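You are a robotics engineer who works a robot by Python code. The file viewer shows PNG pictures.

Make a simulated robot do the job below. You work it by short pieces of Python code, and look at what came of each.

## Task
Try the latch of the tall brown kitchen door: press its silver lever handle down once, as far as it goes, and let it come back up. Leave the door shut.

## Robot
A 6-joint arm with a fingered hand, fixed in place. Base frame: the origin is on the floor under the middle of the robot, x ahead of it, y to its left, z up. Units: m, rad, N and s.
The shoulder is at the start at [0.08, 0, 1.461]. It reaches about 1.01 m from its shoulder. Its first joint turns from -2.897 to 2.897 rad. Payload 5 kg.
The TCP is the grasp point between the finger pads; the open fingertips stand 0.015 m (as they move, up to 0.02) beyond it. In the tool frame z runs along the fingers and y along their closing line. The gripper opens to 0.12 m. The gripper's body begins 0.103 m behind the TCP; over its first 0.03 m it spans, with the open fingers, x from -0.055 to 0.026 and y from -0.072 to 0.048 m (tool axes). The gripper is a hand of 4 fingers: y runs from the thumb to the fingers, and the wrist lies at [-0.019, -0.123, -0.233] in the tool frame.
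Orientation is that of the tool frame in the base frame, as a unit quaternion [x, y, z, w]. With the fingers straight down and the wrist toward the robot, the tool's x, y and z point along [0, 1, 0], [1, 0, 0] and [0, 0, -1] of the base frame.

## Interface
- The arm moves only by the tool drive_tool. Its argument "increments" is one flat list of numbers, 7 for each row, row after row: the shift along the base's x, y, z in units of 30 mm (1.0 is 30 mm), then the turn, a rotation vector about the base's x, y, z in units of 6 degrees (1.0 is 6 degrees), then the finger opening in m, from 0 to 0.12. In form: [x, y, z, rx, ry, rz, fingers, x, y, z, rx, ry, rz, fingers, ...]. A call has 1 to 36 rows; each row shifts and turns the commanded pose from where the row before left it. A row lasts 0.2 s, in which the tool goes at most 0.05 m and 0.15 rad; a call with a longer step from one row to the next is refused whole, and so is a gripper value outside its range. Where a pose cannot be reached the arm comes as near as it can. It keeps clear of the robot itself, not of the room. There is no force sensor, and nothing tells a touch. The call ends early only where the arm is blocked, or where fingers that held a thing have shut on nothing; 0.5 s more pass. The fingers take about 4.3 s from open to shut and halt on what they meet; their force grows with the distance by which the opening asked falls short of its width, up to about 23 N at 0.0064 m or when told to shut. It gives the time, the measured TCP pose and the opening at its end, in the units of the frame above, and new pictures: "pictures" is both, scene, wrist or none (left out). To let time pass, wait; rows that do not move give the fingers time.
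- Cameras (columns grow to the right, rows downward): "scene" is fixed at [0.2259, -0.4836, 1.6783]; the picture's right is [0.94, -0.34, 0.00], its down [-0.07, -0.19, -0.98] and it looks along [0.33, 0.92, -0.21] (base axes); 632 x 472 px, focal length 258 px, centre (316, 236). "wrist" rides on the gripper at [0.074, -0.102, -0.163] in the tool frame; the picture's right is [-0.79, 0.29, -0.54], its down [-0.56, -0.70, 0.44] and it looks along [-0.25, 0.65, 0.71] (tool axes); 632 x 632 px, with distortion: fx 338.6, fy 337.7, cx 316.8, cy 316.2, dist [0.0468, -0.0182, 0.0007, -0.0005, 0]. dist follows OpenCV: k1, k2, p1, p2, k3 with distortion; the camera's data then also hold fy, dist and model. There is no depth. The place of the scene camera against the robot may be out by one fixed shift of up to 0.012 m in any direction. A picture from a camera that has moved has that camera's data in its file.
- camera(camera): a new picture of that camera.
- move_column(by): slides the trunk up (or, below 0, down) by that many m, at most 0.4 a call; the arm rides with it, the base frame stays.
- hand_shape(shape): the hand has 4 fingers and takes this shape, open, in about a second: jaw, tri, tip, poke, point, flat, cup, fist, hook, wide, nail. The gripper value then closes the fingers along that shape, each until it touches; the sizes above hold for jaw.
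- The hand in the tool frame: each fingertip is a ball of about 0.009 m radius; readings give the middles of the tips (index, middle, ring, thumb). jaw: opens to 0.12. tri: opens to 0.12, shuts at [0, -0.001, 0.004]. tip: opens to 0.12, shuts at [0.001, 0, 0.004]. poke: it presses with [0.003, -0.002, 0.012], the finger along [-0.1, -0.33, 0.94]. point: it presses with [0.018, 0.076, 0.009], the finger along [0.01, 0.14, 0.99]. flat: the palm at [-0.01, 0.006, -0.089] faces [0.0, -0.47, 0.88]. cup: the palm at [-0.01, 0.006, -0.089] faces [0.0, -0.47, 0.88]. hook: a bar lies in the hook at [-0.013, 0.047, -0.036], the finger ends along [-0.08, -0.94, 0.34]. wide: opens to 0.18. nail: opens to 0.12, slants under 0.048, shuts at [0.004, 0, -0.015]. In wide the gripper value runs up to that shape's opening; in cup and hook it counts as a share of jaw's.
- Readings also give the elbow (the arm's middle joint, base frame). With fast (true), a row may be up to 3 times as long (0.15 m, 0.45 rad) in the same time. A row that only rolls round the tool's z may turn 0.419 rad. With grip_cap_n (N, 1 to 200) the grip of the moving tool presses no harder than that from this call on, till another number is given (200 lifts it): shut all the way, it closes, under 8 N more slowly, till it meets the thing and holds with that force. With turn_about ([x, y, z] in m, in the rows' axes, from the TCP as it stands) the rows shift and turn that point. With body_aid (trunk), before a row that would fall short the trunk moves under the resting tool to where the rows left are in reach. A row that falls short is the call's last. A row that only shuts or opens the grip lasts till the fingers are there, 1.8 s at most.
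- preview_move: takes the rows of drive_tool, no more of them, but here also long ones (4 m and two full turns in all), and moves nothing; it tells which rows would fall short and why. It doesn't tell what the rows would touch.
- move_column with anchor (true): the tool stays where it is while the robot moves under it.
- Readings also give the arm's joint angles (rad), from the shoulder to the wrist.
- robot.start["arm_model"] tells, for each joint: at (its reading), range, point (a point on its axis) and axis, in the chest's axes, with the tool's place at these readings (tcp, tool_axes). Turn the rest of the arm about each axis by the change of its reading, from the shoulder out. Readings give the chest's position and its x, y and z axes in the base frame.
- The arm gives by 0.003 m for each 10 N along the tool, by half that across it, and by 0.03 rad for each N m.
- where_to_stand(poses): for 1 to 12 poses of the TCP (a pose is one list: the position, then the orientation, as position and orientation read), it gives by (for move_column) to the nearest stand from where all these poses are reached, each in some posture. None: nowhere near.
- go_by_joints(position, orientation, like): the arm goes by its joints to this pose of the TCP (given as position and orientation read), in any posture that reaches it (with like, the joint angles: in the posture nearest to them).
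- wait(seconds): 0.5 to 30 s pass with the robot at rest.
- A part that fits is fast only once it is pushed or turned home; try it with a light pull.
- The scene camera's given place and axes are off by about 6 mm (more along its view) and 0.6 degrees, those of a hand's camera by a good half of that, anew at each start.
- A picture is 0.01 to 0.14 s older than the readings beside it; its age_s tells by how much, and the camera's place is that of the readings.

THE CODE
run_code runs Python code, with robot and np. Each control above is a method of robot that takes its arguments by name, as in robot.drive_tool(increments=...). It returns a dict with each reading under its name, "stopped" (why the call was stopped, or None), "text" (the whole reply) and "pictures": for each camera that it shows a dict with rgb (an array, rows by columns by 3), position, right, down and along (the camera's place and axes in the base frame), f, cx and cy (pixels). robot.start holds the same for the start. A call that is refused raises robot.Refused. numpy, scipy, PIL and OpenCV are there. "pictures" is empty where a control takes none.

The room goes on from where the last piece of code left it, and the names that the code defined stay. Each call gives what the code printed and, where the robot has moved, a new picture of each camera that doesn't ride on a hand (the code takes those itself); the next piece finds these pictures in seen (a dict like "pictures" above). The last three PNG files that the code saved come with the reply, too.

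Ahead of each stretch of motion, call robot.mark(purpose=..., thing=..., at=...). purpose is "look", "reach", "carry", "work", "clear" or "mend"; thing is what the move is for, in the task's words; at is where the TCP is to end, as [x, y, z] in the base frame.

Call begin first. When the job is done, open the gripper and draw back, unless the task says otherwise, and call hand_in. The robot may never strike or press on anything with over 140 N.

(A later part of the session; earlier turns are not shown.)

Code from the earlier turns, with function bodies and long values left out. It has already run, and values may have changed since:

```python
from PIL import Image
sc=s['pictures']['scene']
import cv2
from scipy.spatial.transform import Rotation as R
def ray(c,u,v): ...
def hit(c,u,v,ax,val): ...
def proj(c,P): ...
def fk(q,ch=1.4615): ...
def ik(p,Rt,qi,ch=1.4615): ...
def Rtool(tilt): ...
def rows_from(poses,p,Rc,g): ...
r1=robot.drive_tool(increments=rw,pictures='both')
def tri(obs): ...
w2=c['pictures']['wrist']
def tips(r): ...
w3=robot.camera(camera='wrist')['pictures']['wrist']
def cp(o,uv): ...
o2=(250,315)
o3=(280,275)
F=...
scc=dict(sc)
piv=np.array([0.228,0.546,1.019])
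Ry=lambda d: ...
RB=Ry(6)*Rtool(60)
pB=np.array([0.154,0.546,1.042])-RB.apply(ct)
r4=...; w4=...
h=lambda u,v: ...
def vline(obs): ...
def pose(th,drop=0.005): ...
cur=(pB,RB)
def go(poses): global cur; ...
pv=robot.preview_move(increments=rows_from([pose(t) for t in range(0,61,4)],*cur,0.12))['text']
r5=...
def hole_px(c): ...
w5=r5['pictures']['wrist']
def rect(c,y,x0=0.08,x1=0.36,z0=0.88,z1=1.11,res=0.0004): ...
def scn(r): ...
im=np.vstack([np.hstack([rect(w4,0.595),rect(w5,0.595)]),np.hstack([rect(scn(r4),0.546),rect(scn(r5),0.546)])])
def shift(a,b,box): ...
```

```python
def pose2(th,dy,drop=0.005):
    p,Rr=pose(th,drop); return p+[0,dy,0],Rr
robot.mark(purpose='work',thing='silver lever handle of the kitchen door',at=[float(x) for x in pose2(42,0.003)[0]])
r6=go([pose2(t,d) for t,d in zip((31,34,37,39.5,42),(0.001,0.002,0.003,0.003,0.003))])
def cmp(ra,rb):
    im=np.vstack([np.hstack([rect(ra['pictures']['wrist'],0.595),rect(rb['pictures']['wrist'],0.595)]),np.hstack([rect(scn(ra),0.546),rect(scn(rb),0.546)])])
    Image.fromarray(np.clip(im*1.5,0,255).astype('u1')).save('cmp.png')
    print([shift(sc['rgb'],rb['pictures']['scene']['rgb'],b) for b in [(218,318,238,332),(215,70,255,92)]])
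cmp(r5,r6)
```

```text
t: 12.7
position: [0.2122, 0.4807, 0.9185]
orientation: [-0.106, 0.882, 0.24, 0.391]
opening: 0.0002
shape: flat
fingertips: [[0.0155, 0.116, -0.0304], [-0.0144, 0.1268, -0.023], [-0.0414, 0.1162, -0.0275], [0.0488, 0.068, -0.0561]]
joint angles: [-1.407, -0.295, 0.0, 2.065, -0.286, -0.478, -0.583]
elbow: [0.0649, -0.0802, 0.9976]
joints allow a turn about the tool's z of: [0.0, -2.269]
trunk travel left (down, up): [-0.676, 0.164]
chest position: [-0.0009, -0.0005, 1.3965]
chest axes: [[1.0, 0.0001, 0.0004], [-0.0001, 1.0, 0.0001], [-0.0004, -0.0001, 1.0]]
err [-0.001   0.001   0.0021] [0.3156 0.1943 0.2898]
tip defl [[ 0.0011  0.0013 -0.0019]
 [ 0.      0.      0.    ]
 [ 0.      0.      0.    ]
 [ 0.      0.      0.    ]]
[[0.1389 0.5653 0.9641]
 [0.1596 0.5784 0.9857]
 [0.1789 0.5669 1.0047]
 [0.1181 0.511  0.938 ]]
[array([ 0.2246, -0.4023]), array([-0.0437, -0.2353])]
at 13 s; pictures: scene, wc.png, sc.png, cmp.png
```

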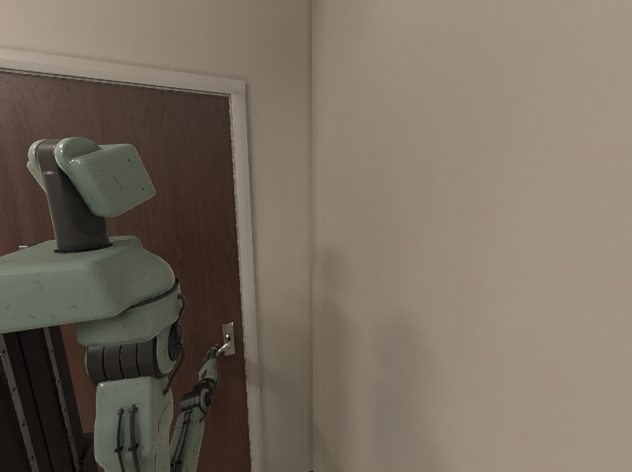

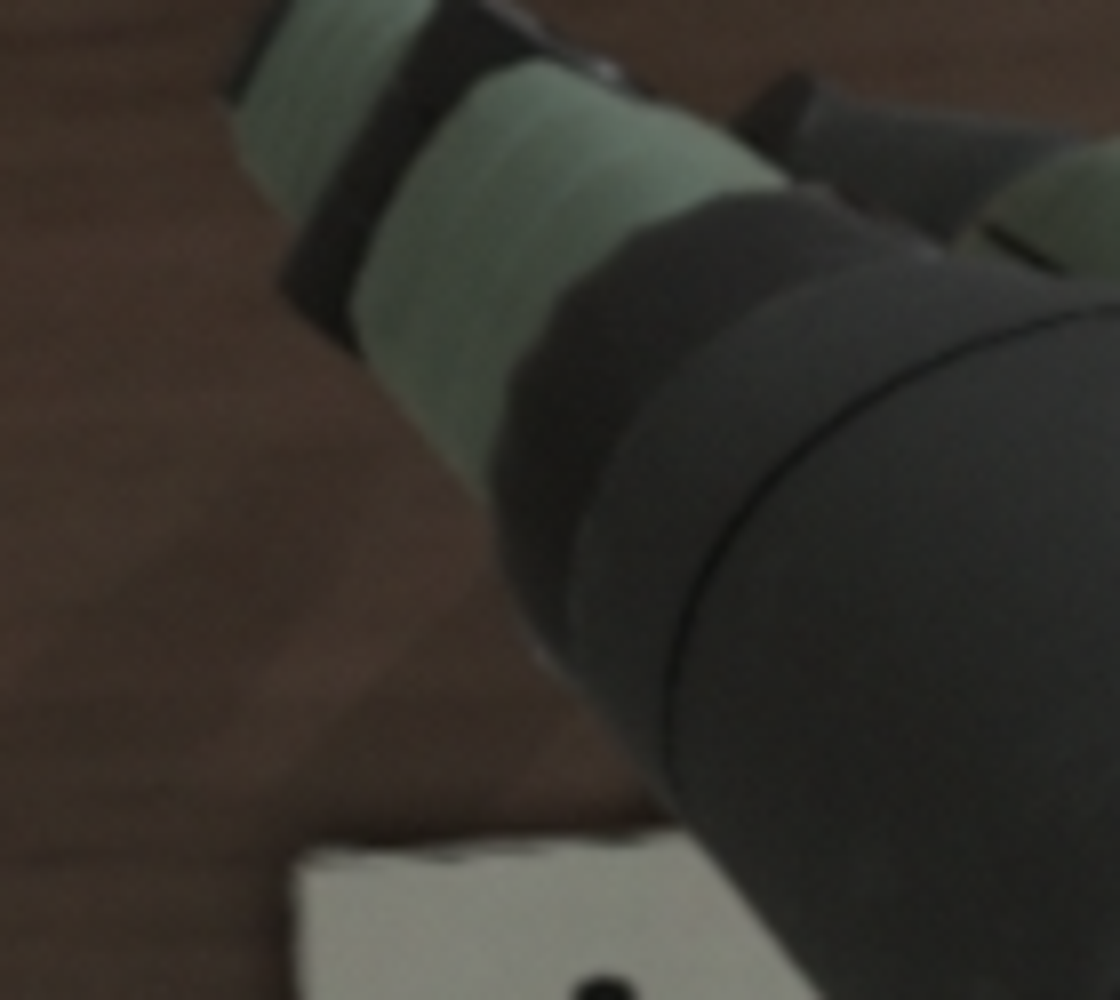

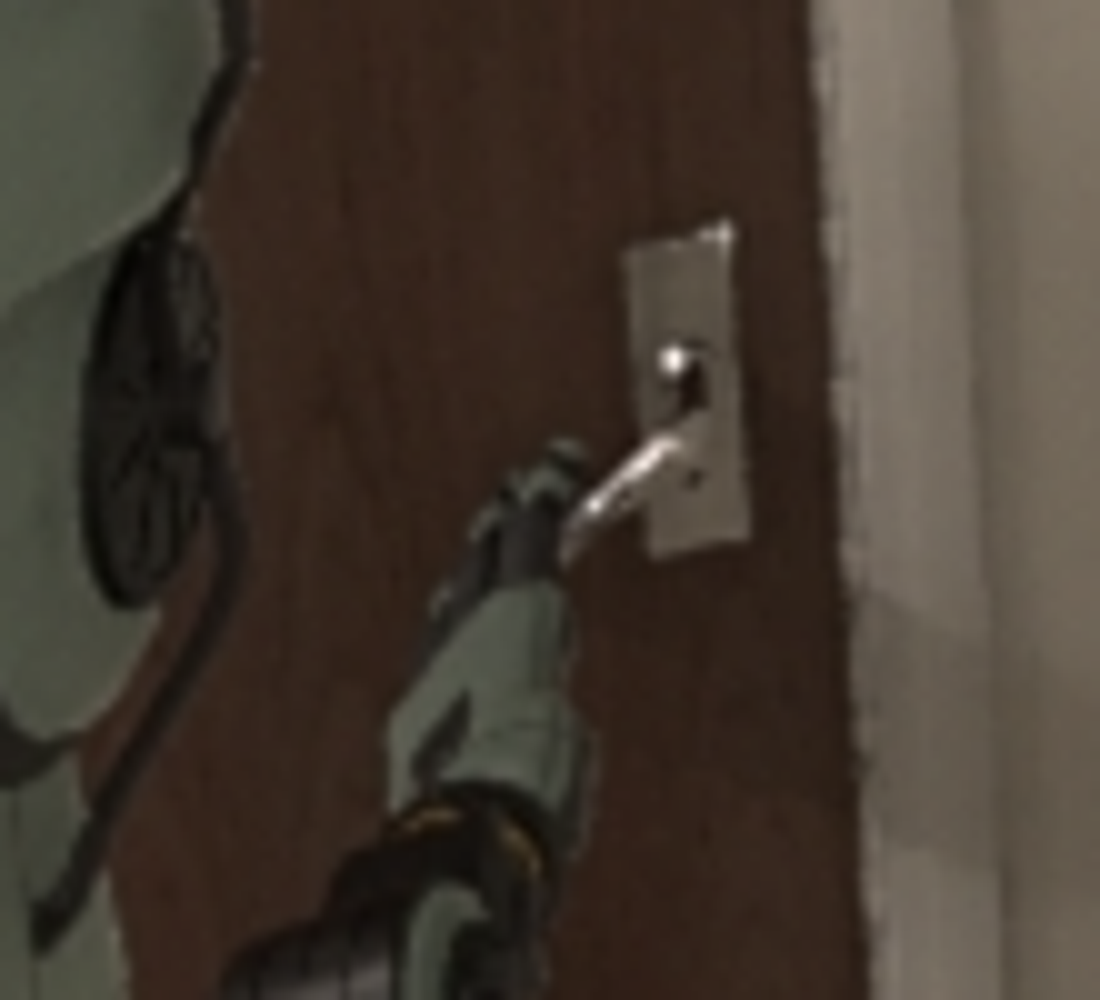

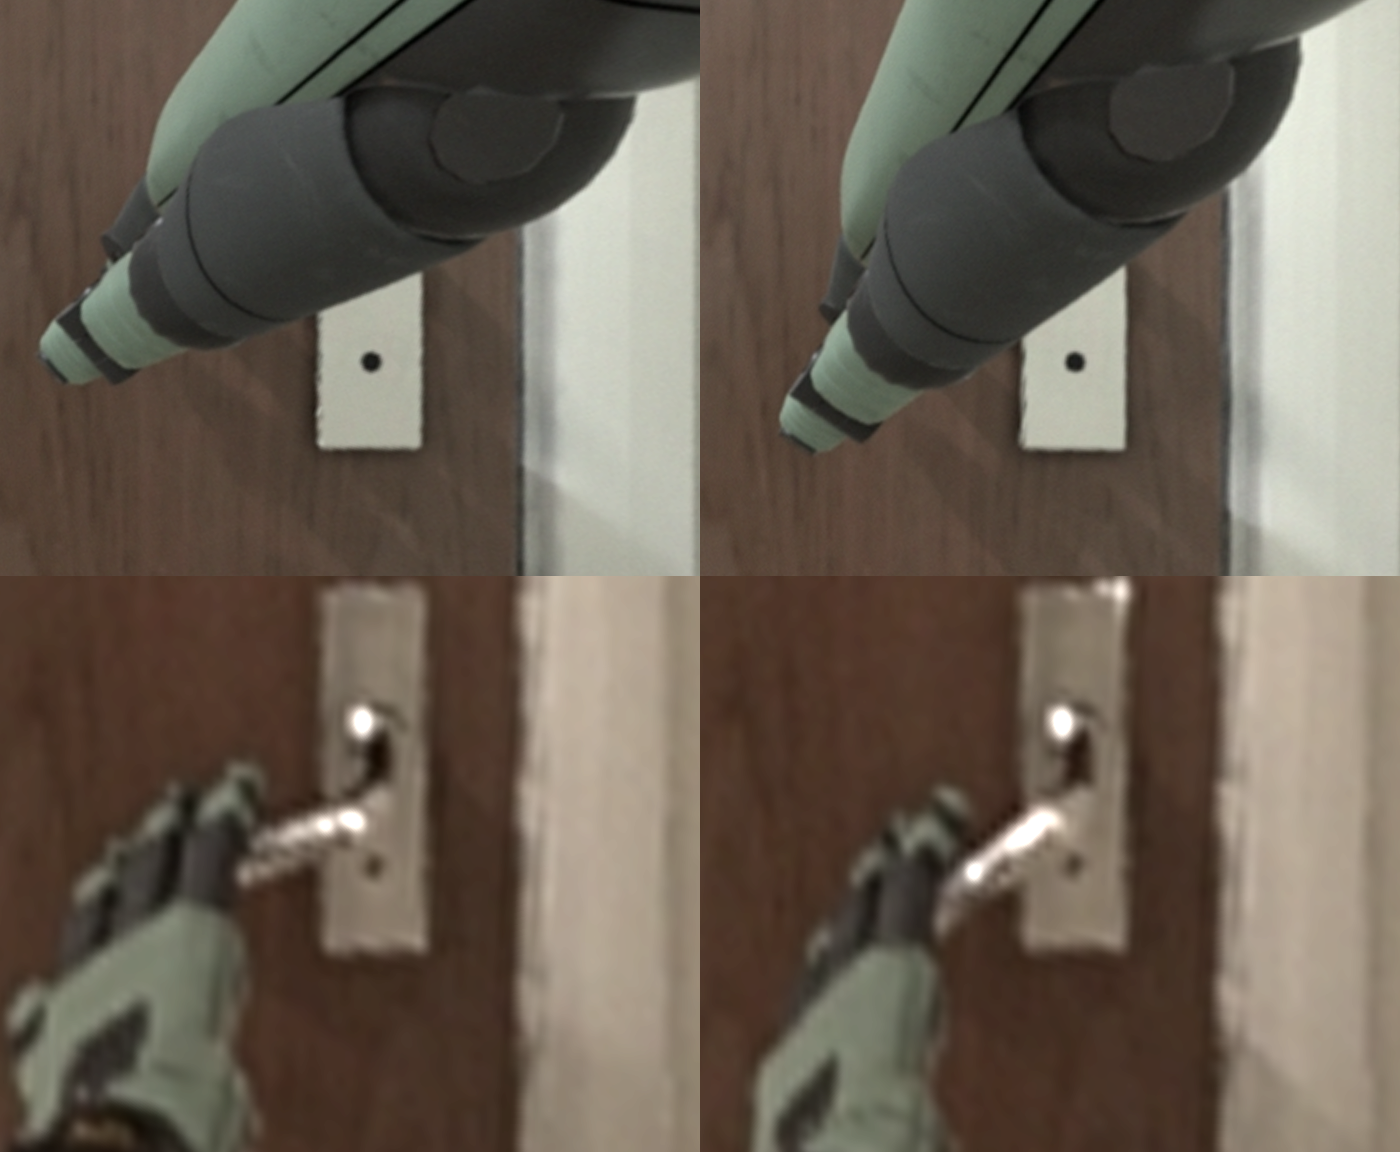

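```python
robot.mark(purpose='work',thing='silver lever handle of the kitchen door',at=[float(x) for x in pose2(50,0.003)[0]])
r7=go([pose2(t,0.003) for t in (44,46,48,50)])
cmp(r6,r7)
```

```text
t: 14.0
position: [0.224, 0.4812, 0.9199]
orientation: [-0.122, 0.851, 0.24, 0.45]
opening: 0.0002
shape: flat
fingertips: [[0.0144, 0.118, -0.0335], [-0.0144, 0.1268, -0.023], [-0.0414, 0.1162, -0.0275], [0.0488, 0.068, -0.0561]]
joint angles: [-1.407, -0.3, 0.0, 2.026, -0.419, -0.396, -0.578]
elbow: [0.0672, -0.0814, 0.9959]
joints allow a turn about the tool's z of: [0.0, -2.793]
trunk travel left (down, up): [-0.676, 0.164]
chest position: [-0.0012, 0.0003, 1.3973]
chest axes: [[1.0, 0.0004, 0.001], [-0.0004, 1.0, 0.0003], [-0.001, -0.0003, 1.0]]
err [-0.0037  0.0015  0.0045] [1.0969 0.3899 0.7617]
tip defl [[ 0.      0.0033 -0.005 ]
 [ 0.      0.      0.    ]
 [ 0.      0.      0.    ]
 [ 0.      0.      0.    ]]
[[0.1421 0.5648 0.9594]
 [0.1621 0.5776 0.9807]
 [0.1787 0.5659 1.002 ]
 [0.1279 0.5106 0.9269]]
[array([-0.0571,  0.1129]), array([-0.0179, -0.212 ])]
at 14 s; pictures: scene, wc.png, sc.png, cmp.png
```

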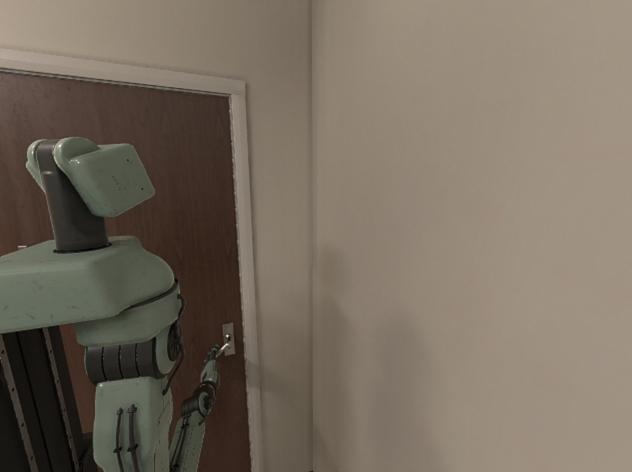

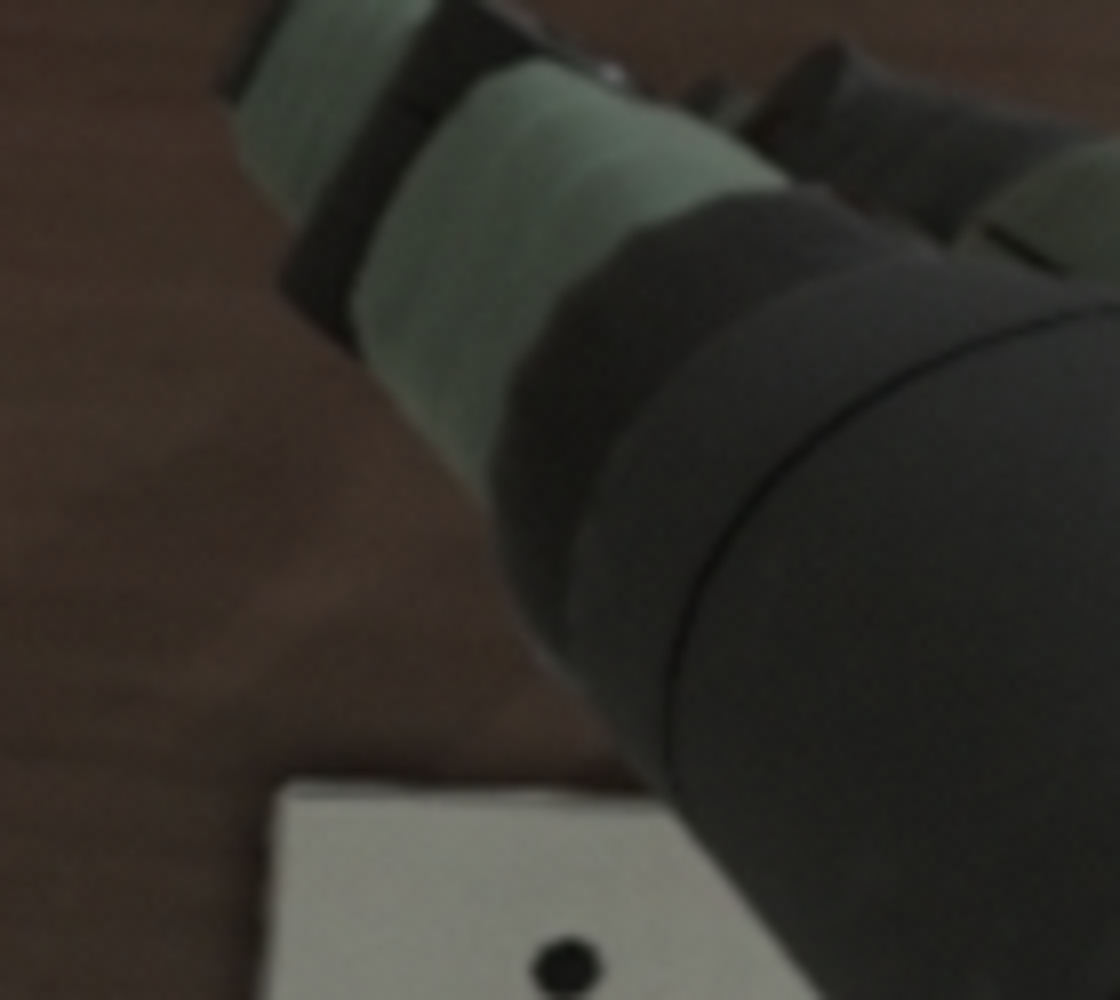

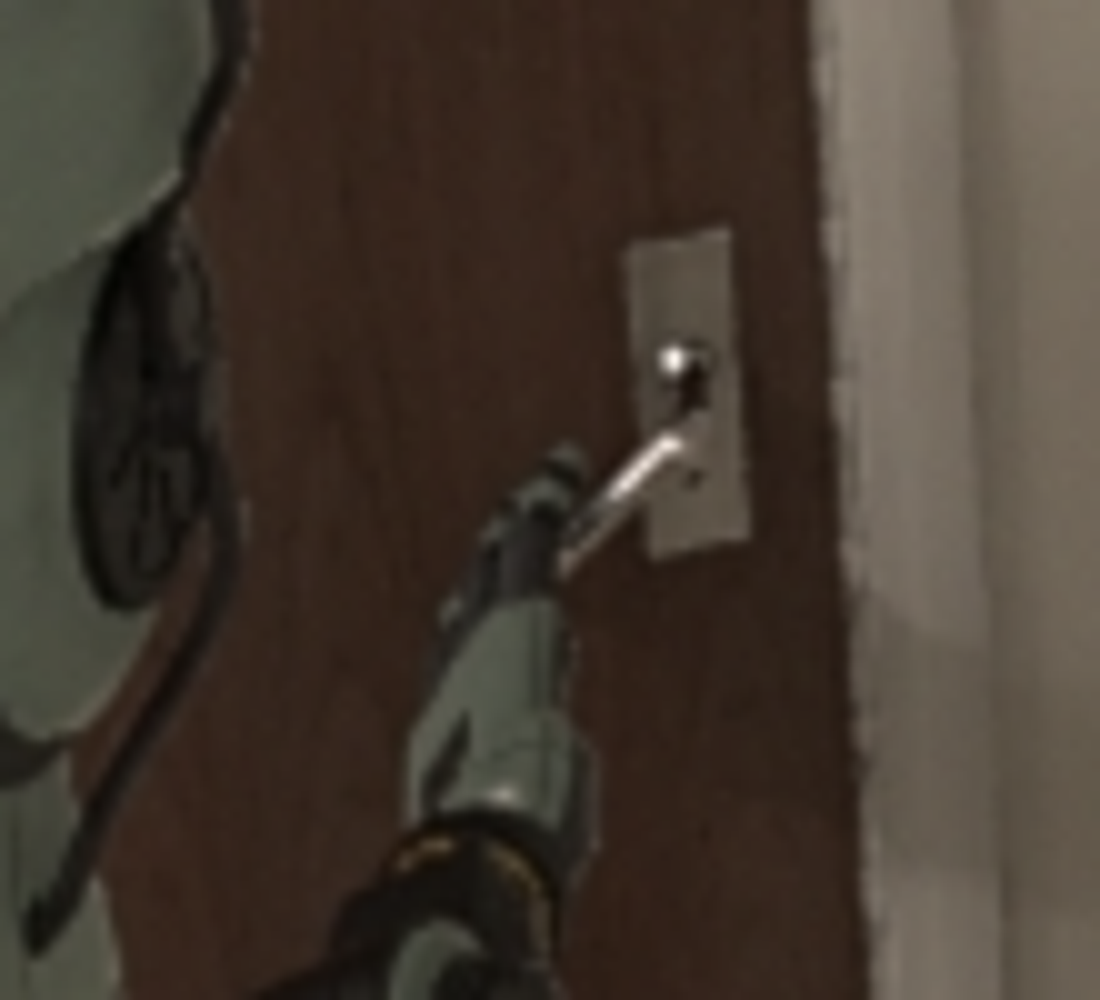

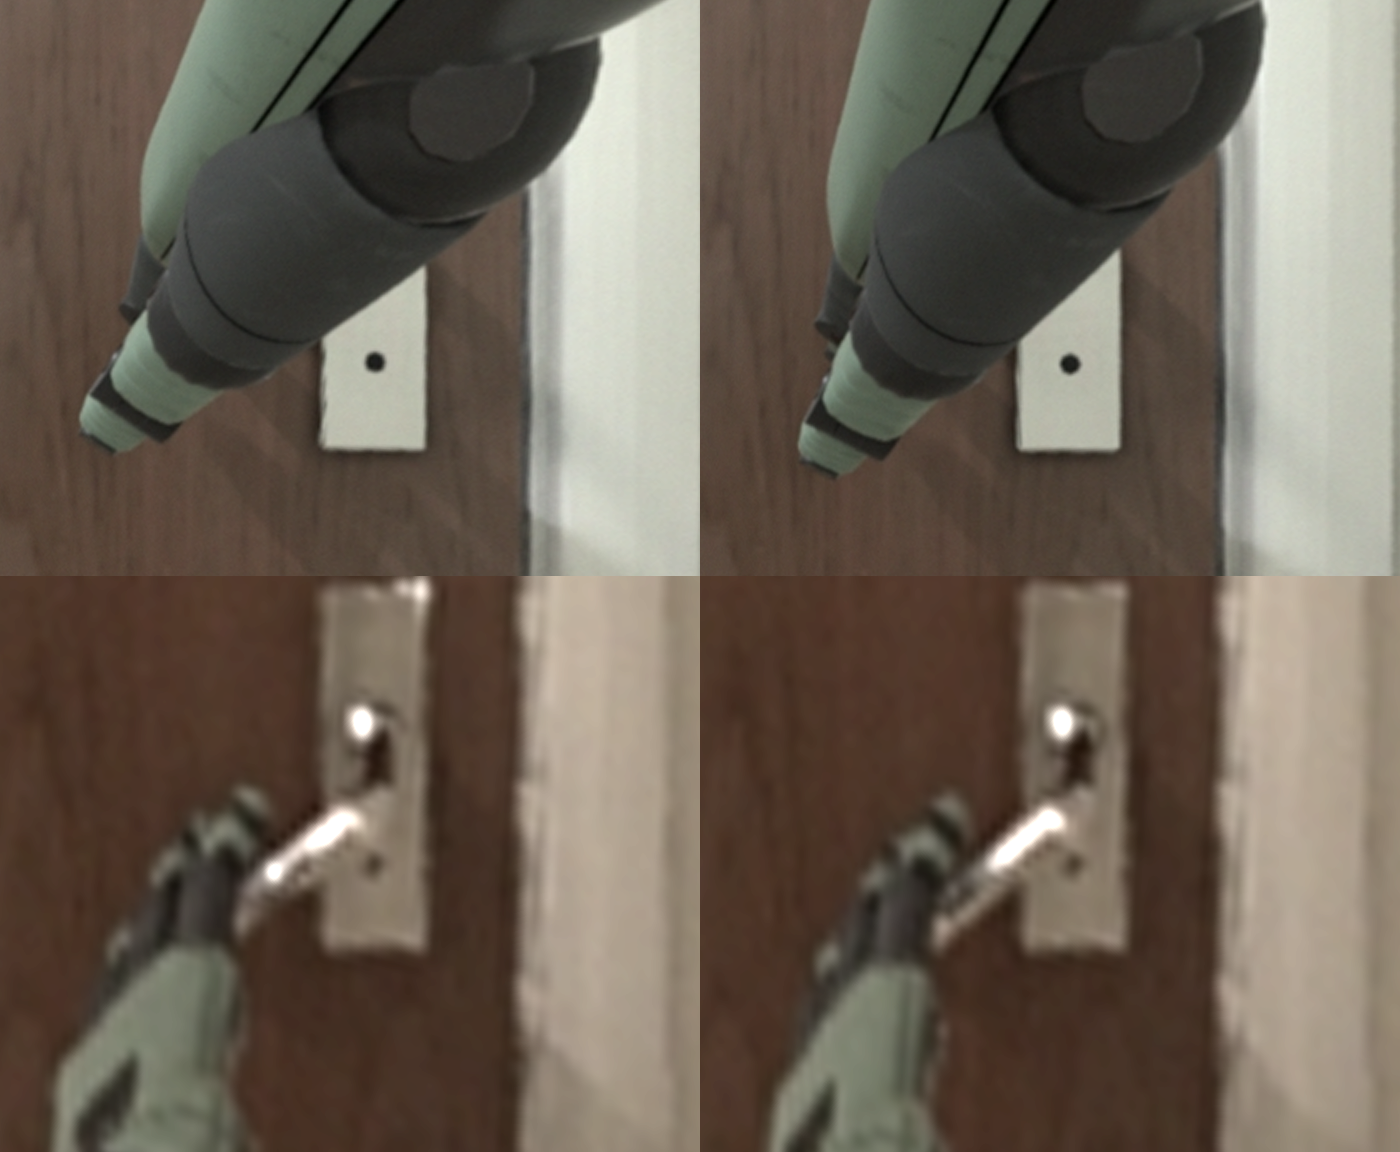

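```python
robot.mark(purpose='work',thing='silver lever handle of the kitchen door',at=[float(x) for x in pose2(53,0.003)[0]])
r8=go([pose2(t,0.003) for t in (51.5,53)])
cmp(r7,r8)
for r in (r5,r6,r7,r8):
    t=tips(r)[0]-piv; print(np.degrees(np.arctan2(-t[2],-t[0])),np.hypot(t[0],t[2]))
```

```text
t: 14.9
position: [0.2253, 0.4811, 0.9233]
orientation: [-0.129, 0.839, 0.244, 0.469]
opening: 0.0002
shape: flat
fingertips: [[0.0144, 0.118, -0.0335], [-0.0144, 0.1268, -0.023], [-0.0414, 0.1162, -0.0275], [0.0488, 0.068, -0.0561]]
joint angles: [-1.4, -0.304, 0.0, 2.016, -0.431, -0.356, -0.606]
elbow: [0.0667, -0.0842, 0.9953]
joints allow a turn about the tool's z of: [0.0, 0.0]
trunk travel left (down, up): [-0.676, 0.164]
chest position: [-0.0023, 0.0001, 1.3972]
chest axes: [[1.0, 0.0003, 0.0016], [-0.0003, 1.0, 0.0006], [-0.0016, -0.0006, 1.0]]
err [-0.0078  0.0014  0.0078] [1.6672 0.7811 1.367 ]
tip defl [[ 0.      0.0033 -0.005 ]
 [ 0.      0.      0.    ]
 [ 0.      0.      0.    ]
 [ 0.      0.      0.    ]]
[[0.1409 0.5635 0.9599]
 [0.1598 0.5762 0.9823]
 [0.1755 0.5645 1.0041]
 [0.1287 0.5096 0.9262]]
[array([-0.0465,  0.038 ]), array([ 0.0258, -0.2581])]
17.97120128519282 0.10603232467685512
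31.62468249657719 0.10465636202300531
34.78268922206543 0.1045634487562058
34.17618657070355 0.10526370622501034
at 15 s; pictures: scene, wc.png, sc.png, cmp.png
```

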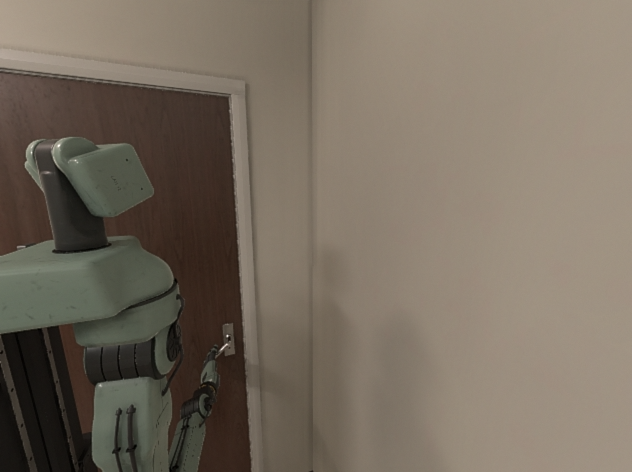

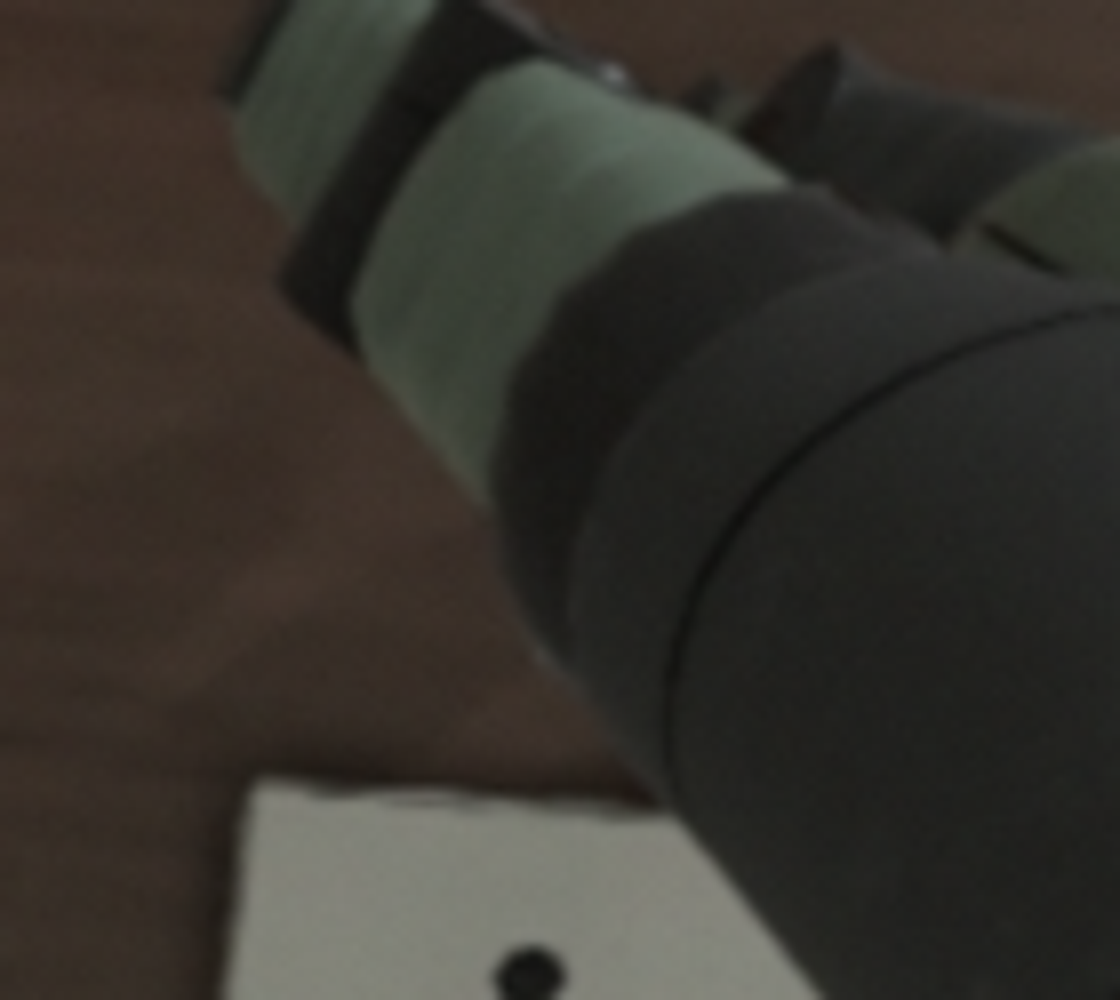

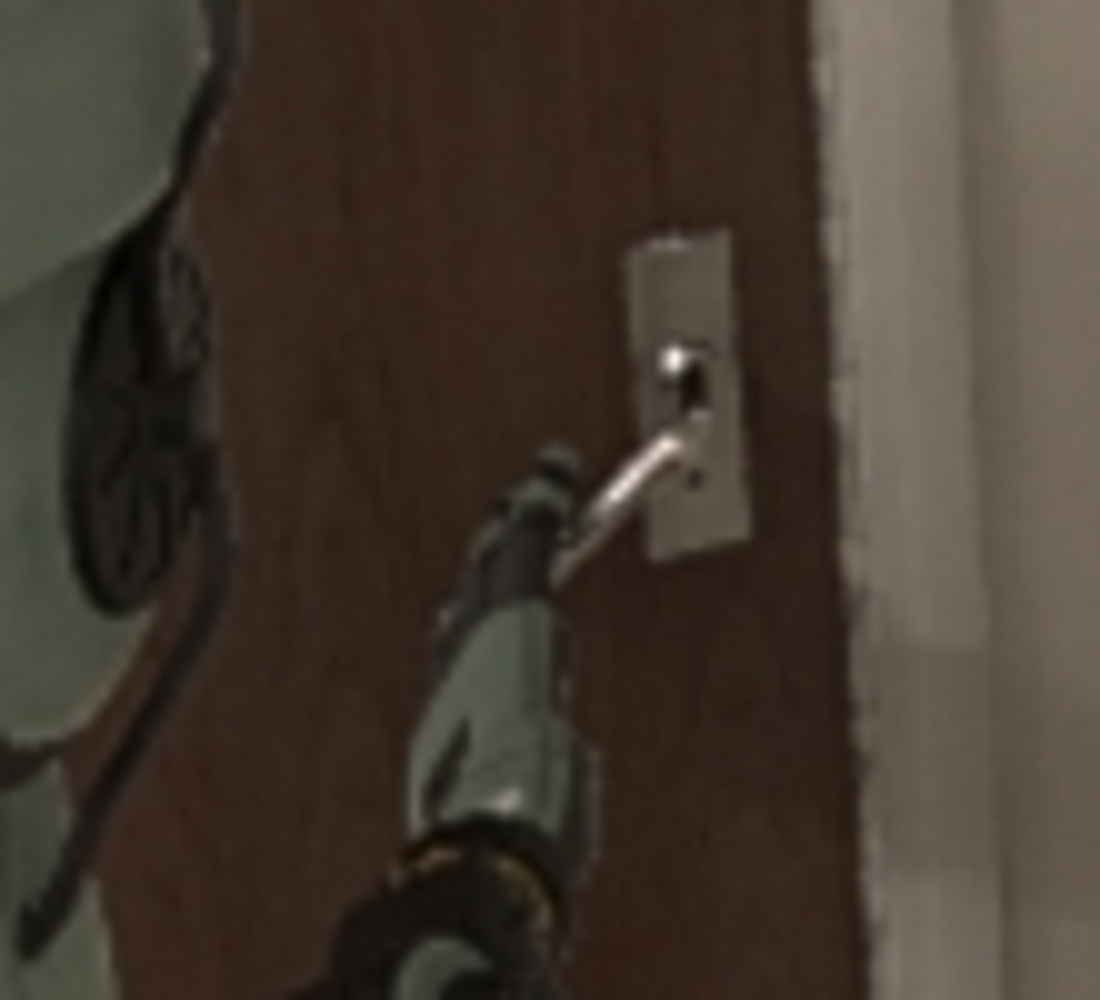

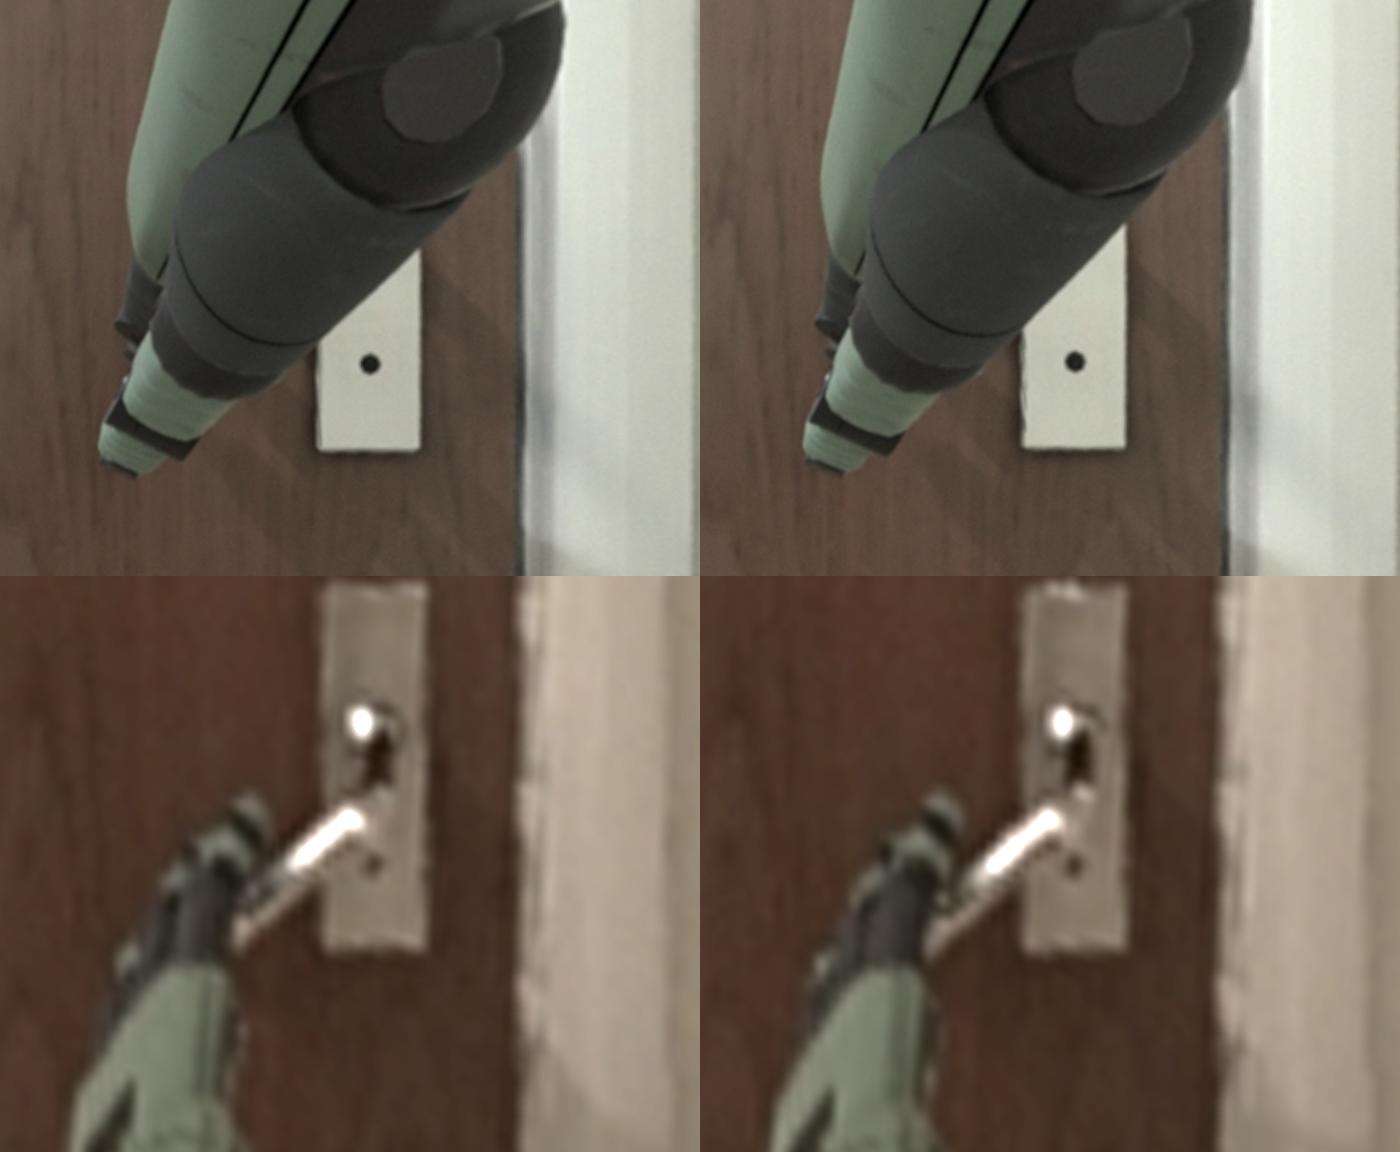

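```python
ths=(50,46,42,37,32,27,22,17,12,7,3,0)
dys=(0.003,0.003,0.0035,0.004,0.0045,0.005,0.005,0.005,0.005,0.005,0.005,0.005)
ps_=[pose2(t,d) for t,d in zip(ths,dys)]+[pose2(0,0.005,-0.002),pose2(0,0.003,-0.008)]
robot.mark(purpose='work',thing='silver lever handle of the kitchen door',at=[float(x) for x in ps_[-1][0]])
r9=go(ps_)
cmp(r4,r9)
```

```text
t: 18.2
position: [0.148, 0.4798, 0.9654]
orientation: [-0.014, 0.964, 0.261, 0.051]
opening: 0.1154
shape: flat
fingertips: [[0.0153, 0.1144, -0.0296], [-0.0144, 0.1268, -0.023], [-0.0414, 0.1162, -0.0275], [0.0488, 0.068, -0.0561]]
joint angles: [-1.295, -0.23, 0.0, 2.258, 0.279, -0.883, -0.386]
elbow: [0.0665, -0.0515, 0.9885]
joints allow a turn about the tool's z of: [1.92, -1.571]
trunk travel left (down, up): [-0.676, 0.164]
chest position: [-0.0012, 0.0004, 1.3962]
chest axes: [[1.0, 0.0, 0.0], [0.0, 1.0, 0.0], [0.0, 0.0, 1.0]]
err [-0.0004  0.0001 -0.0002] [ 0.2961 -0.0625  0.0526]
tip defl [[ 0.0009 -0.0003 -0.0011]
 [ 0.      0.      0.    ]
 [ 0.      0.      0.    ]
 [ 0.      0.      0.    ]]
[[0.124  0.5636 1.0466]
 [0.1534 0.5777 1.0503]
 [0.1804 0.5663 1.0517]
 [0.0907 0.5102 1.0425]]
[array([-0.269 ,  0.4921]), array([-0.0311, -0.239 ])]
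at 18 s; pictures: scene, wc.png, sc.png, cmp.png
```

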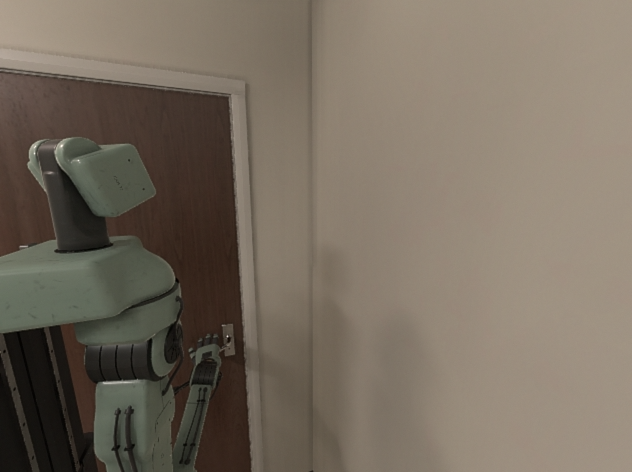

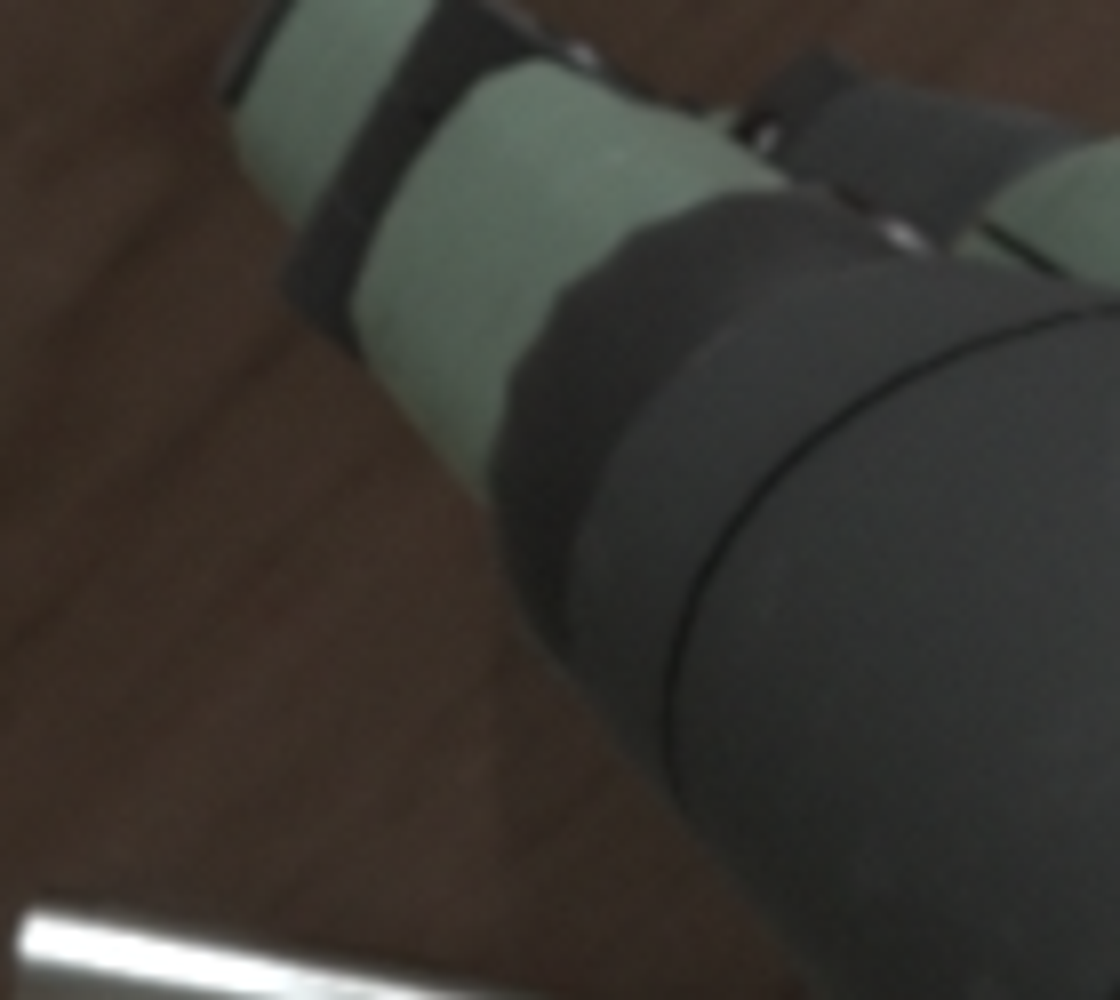

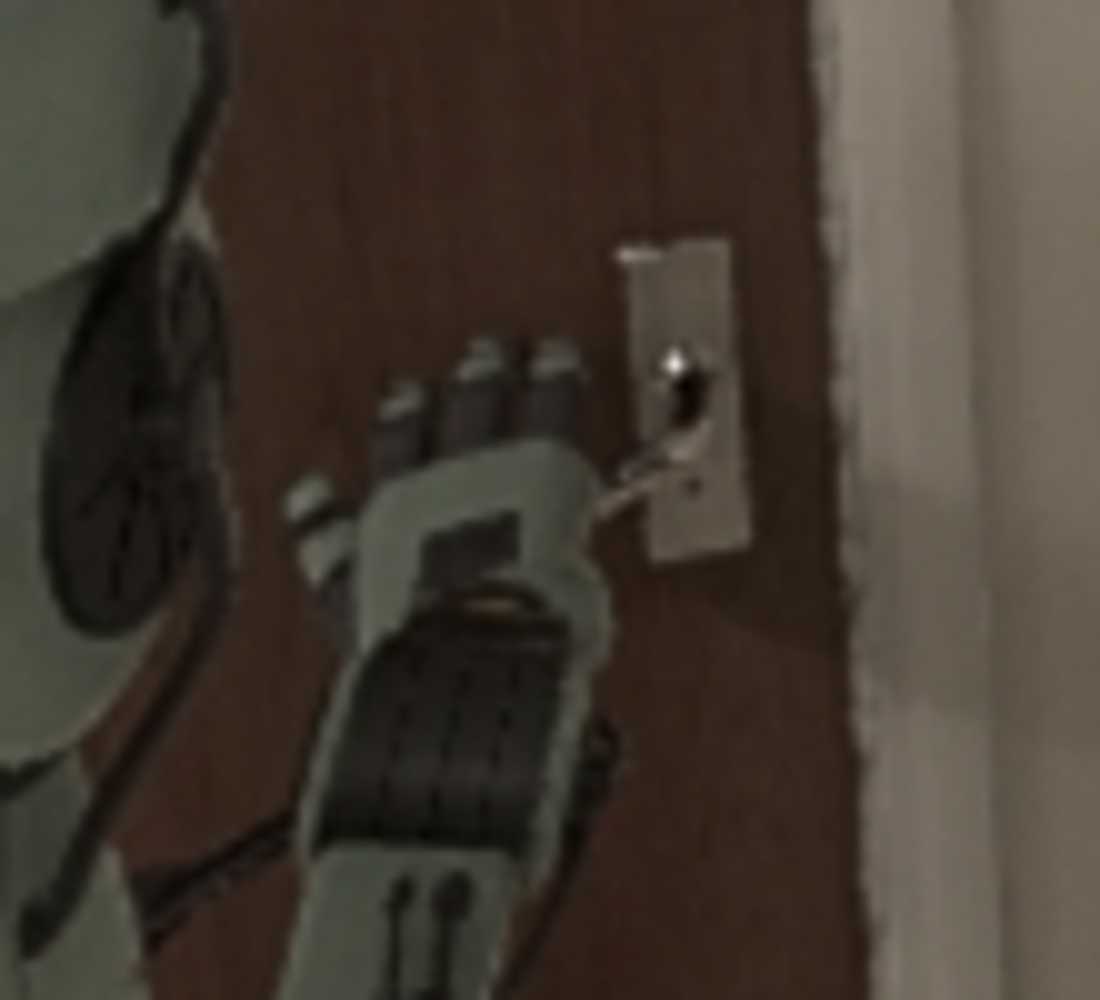

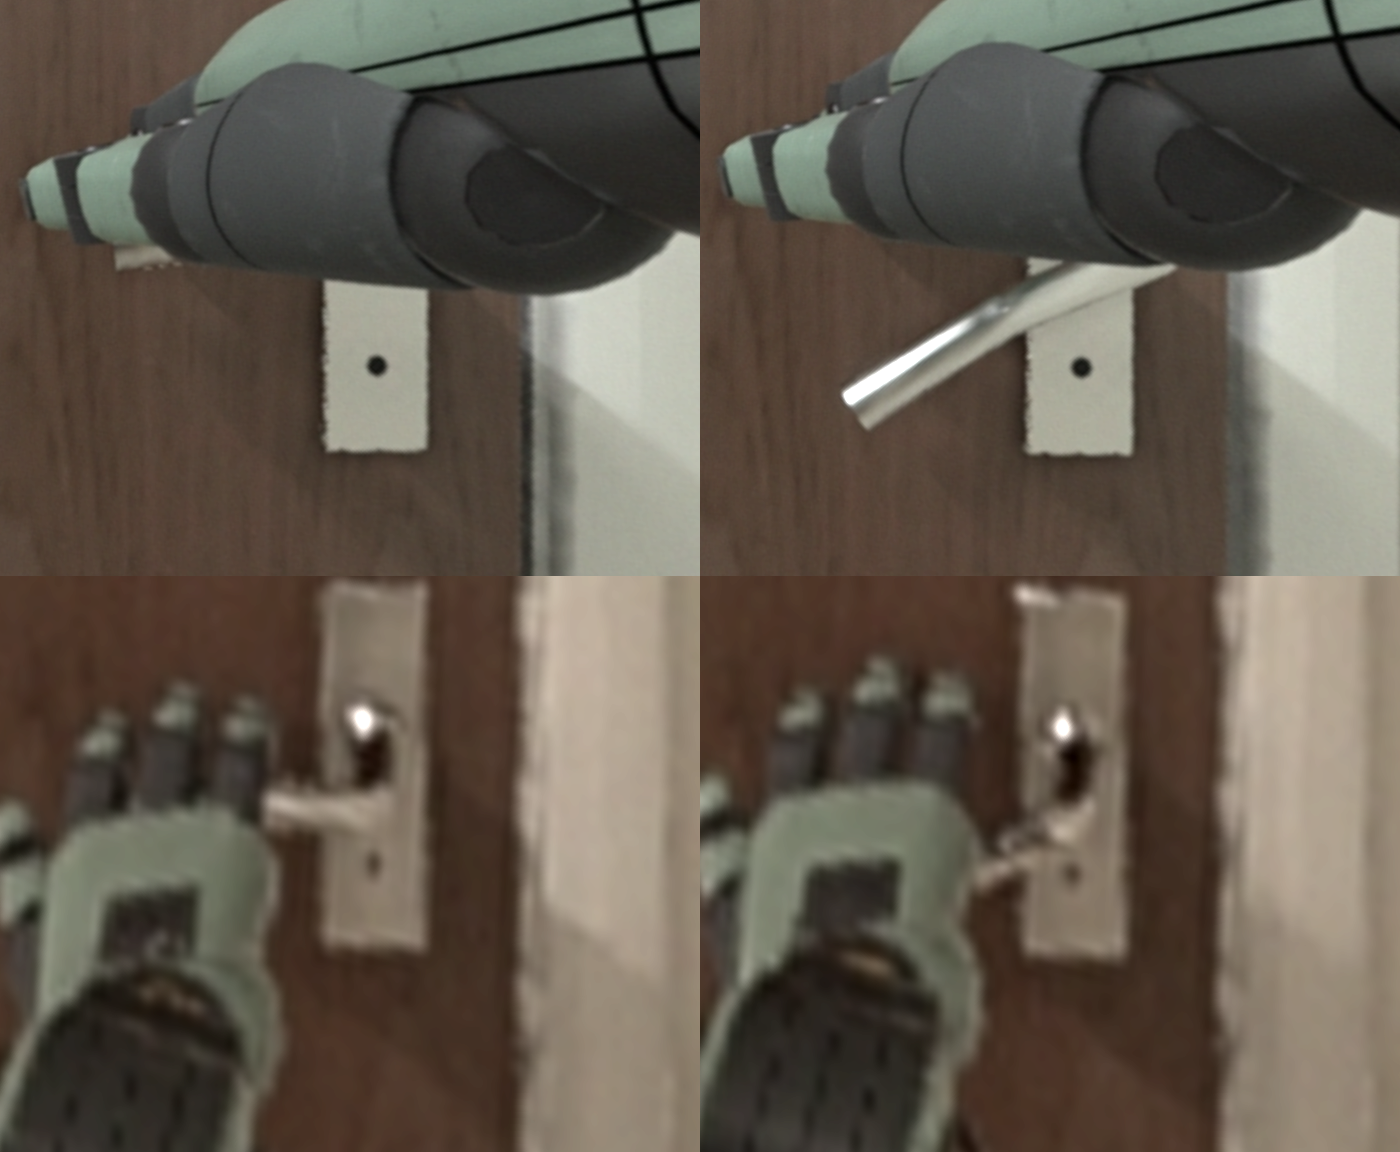

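```python
p9=cur[0].copy()
robot.mark(purpose='mend',thing='tall brown kitchen door',at=[float(x) for x in p9+[0,0.012,0]])
r10=go([(p9+[0,d,0],RB) for d in (0.003,0.006,0.008,0.010,0.012)])
cmp(r4,r10)
```

```text
t: 19.5
position: [0.1481, 0.4891, 0.9671]
orientation: [-0.013, 0.963, 0.265, 0.051]
opening: 0.1154
shape: flat
fingertips: [[0.0153, 0.1144, -0.0296], [-0.0129, 0.1258, -0.022], [-0.0414, 0.1162, -0.0275], [0.0488, 0.068, -0.0561]]
joint angles: [-1.304, -0.208, 0.0, 2.236, 0.272, -0.871, -0.377]
elbow: [0.0664, -0.0428, 0.9901]
joints allow a turn about the tool's z of: [1.92, -1.745]
trunk travel left (down, up): [-0.676, 0.164]
chest position: [-0.0, -0.0008, 1.3957]
chest axes: [[1.0, -0.0001, 0.0], [0.0001, 1.0, 0.0011], [0.0, -0.0011, 1.0]]
err [-0.0003 -0.0026  0.0015] [ 0.7736 -0.0324 -0.0332]
tip defl [[ 0.0009 -0.0003 -0.0011]
 [ 0.0015 -0.001   0.001 ]
 [ 0.      0.      0.    ]
 [ 0.      0.      0.    ]]
[[0.1242 0.5723 1.049 ]
 [0.1524 0.5859 1.0513]
 [0.1807 0.5748 1.0541]
 [0.0909 0.5189 1.0445]]
[array([-0.2902,  0.4292]), array([-0.017 , -0.2466])]
at 20 s; pictures: scene, wc.png, sc.png, cmp.png
```

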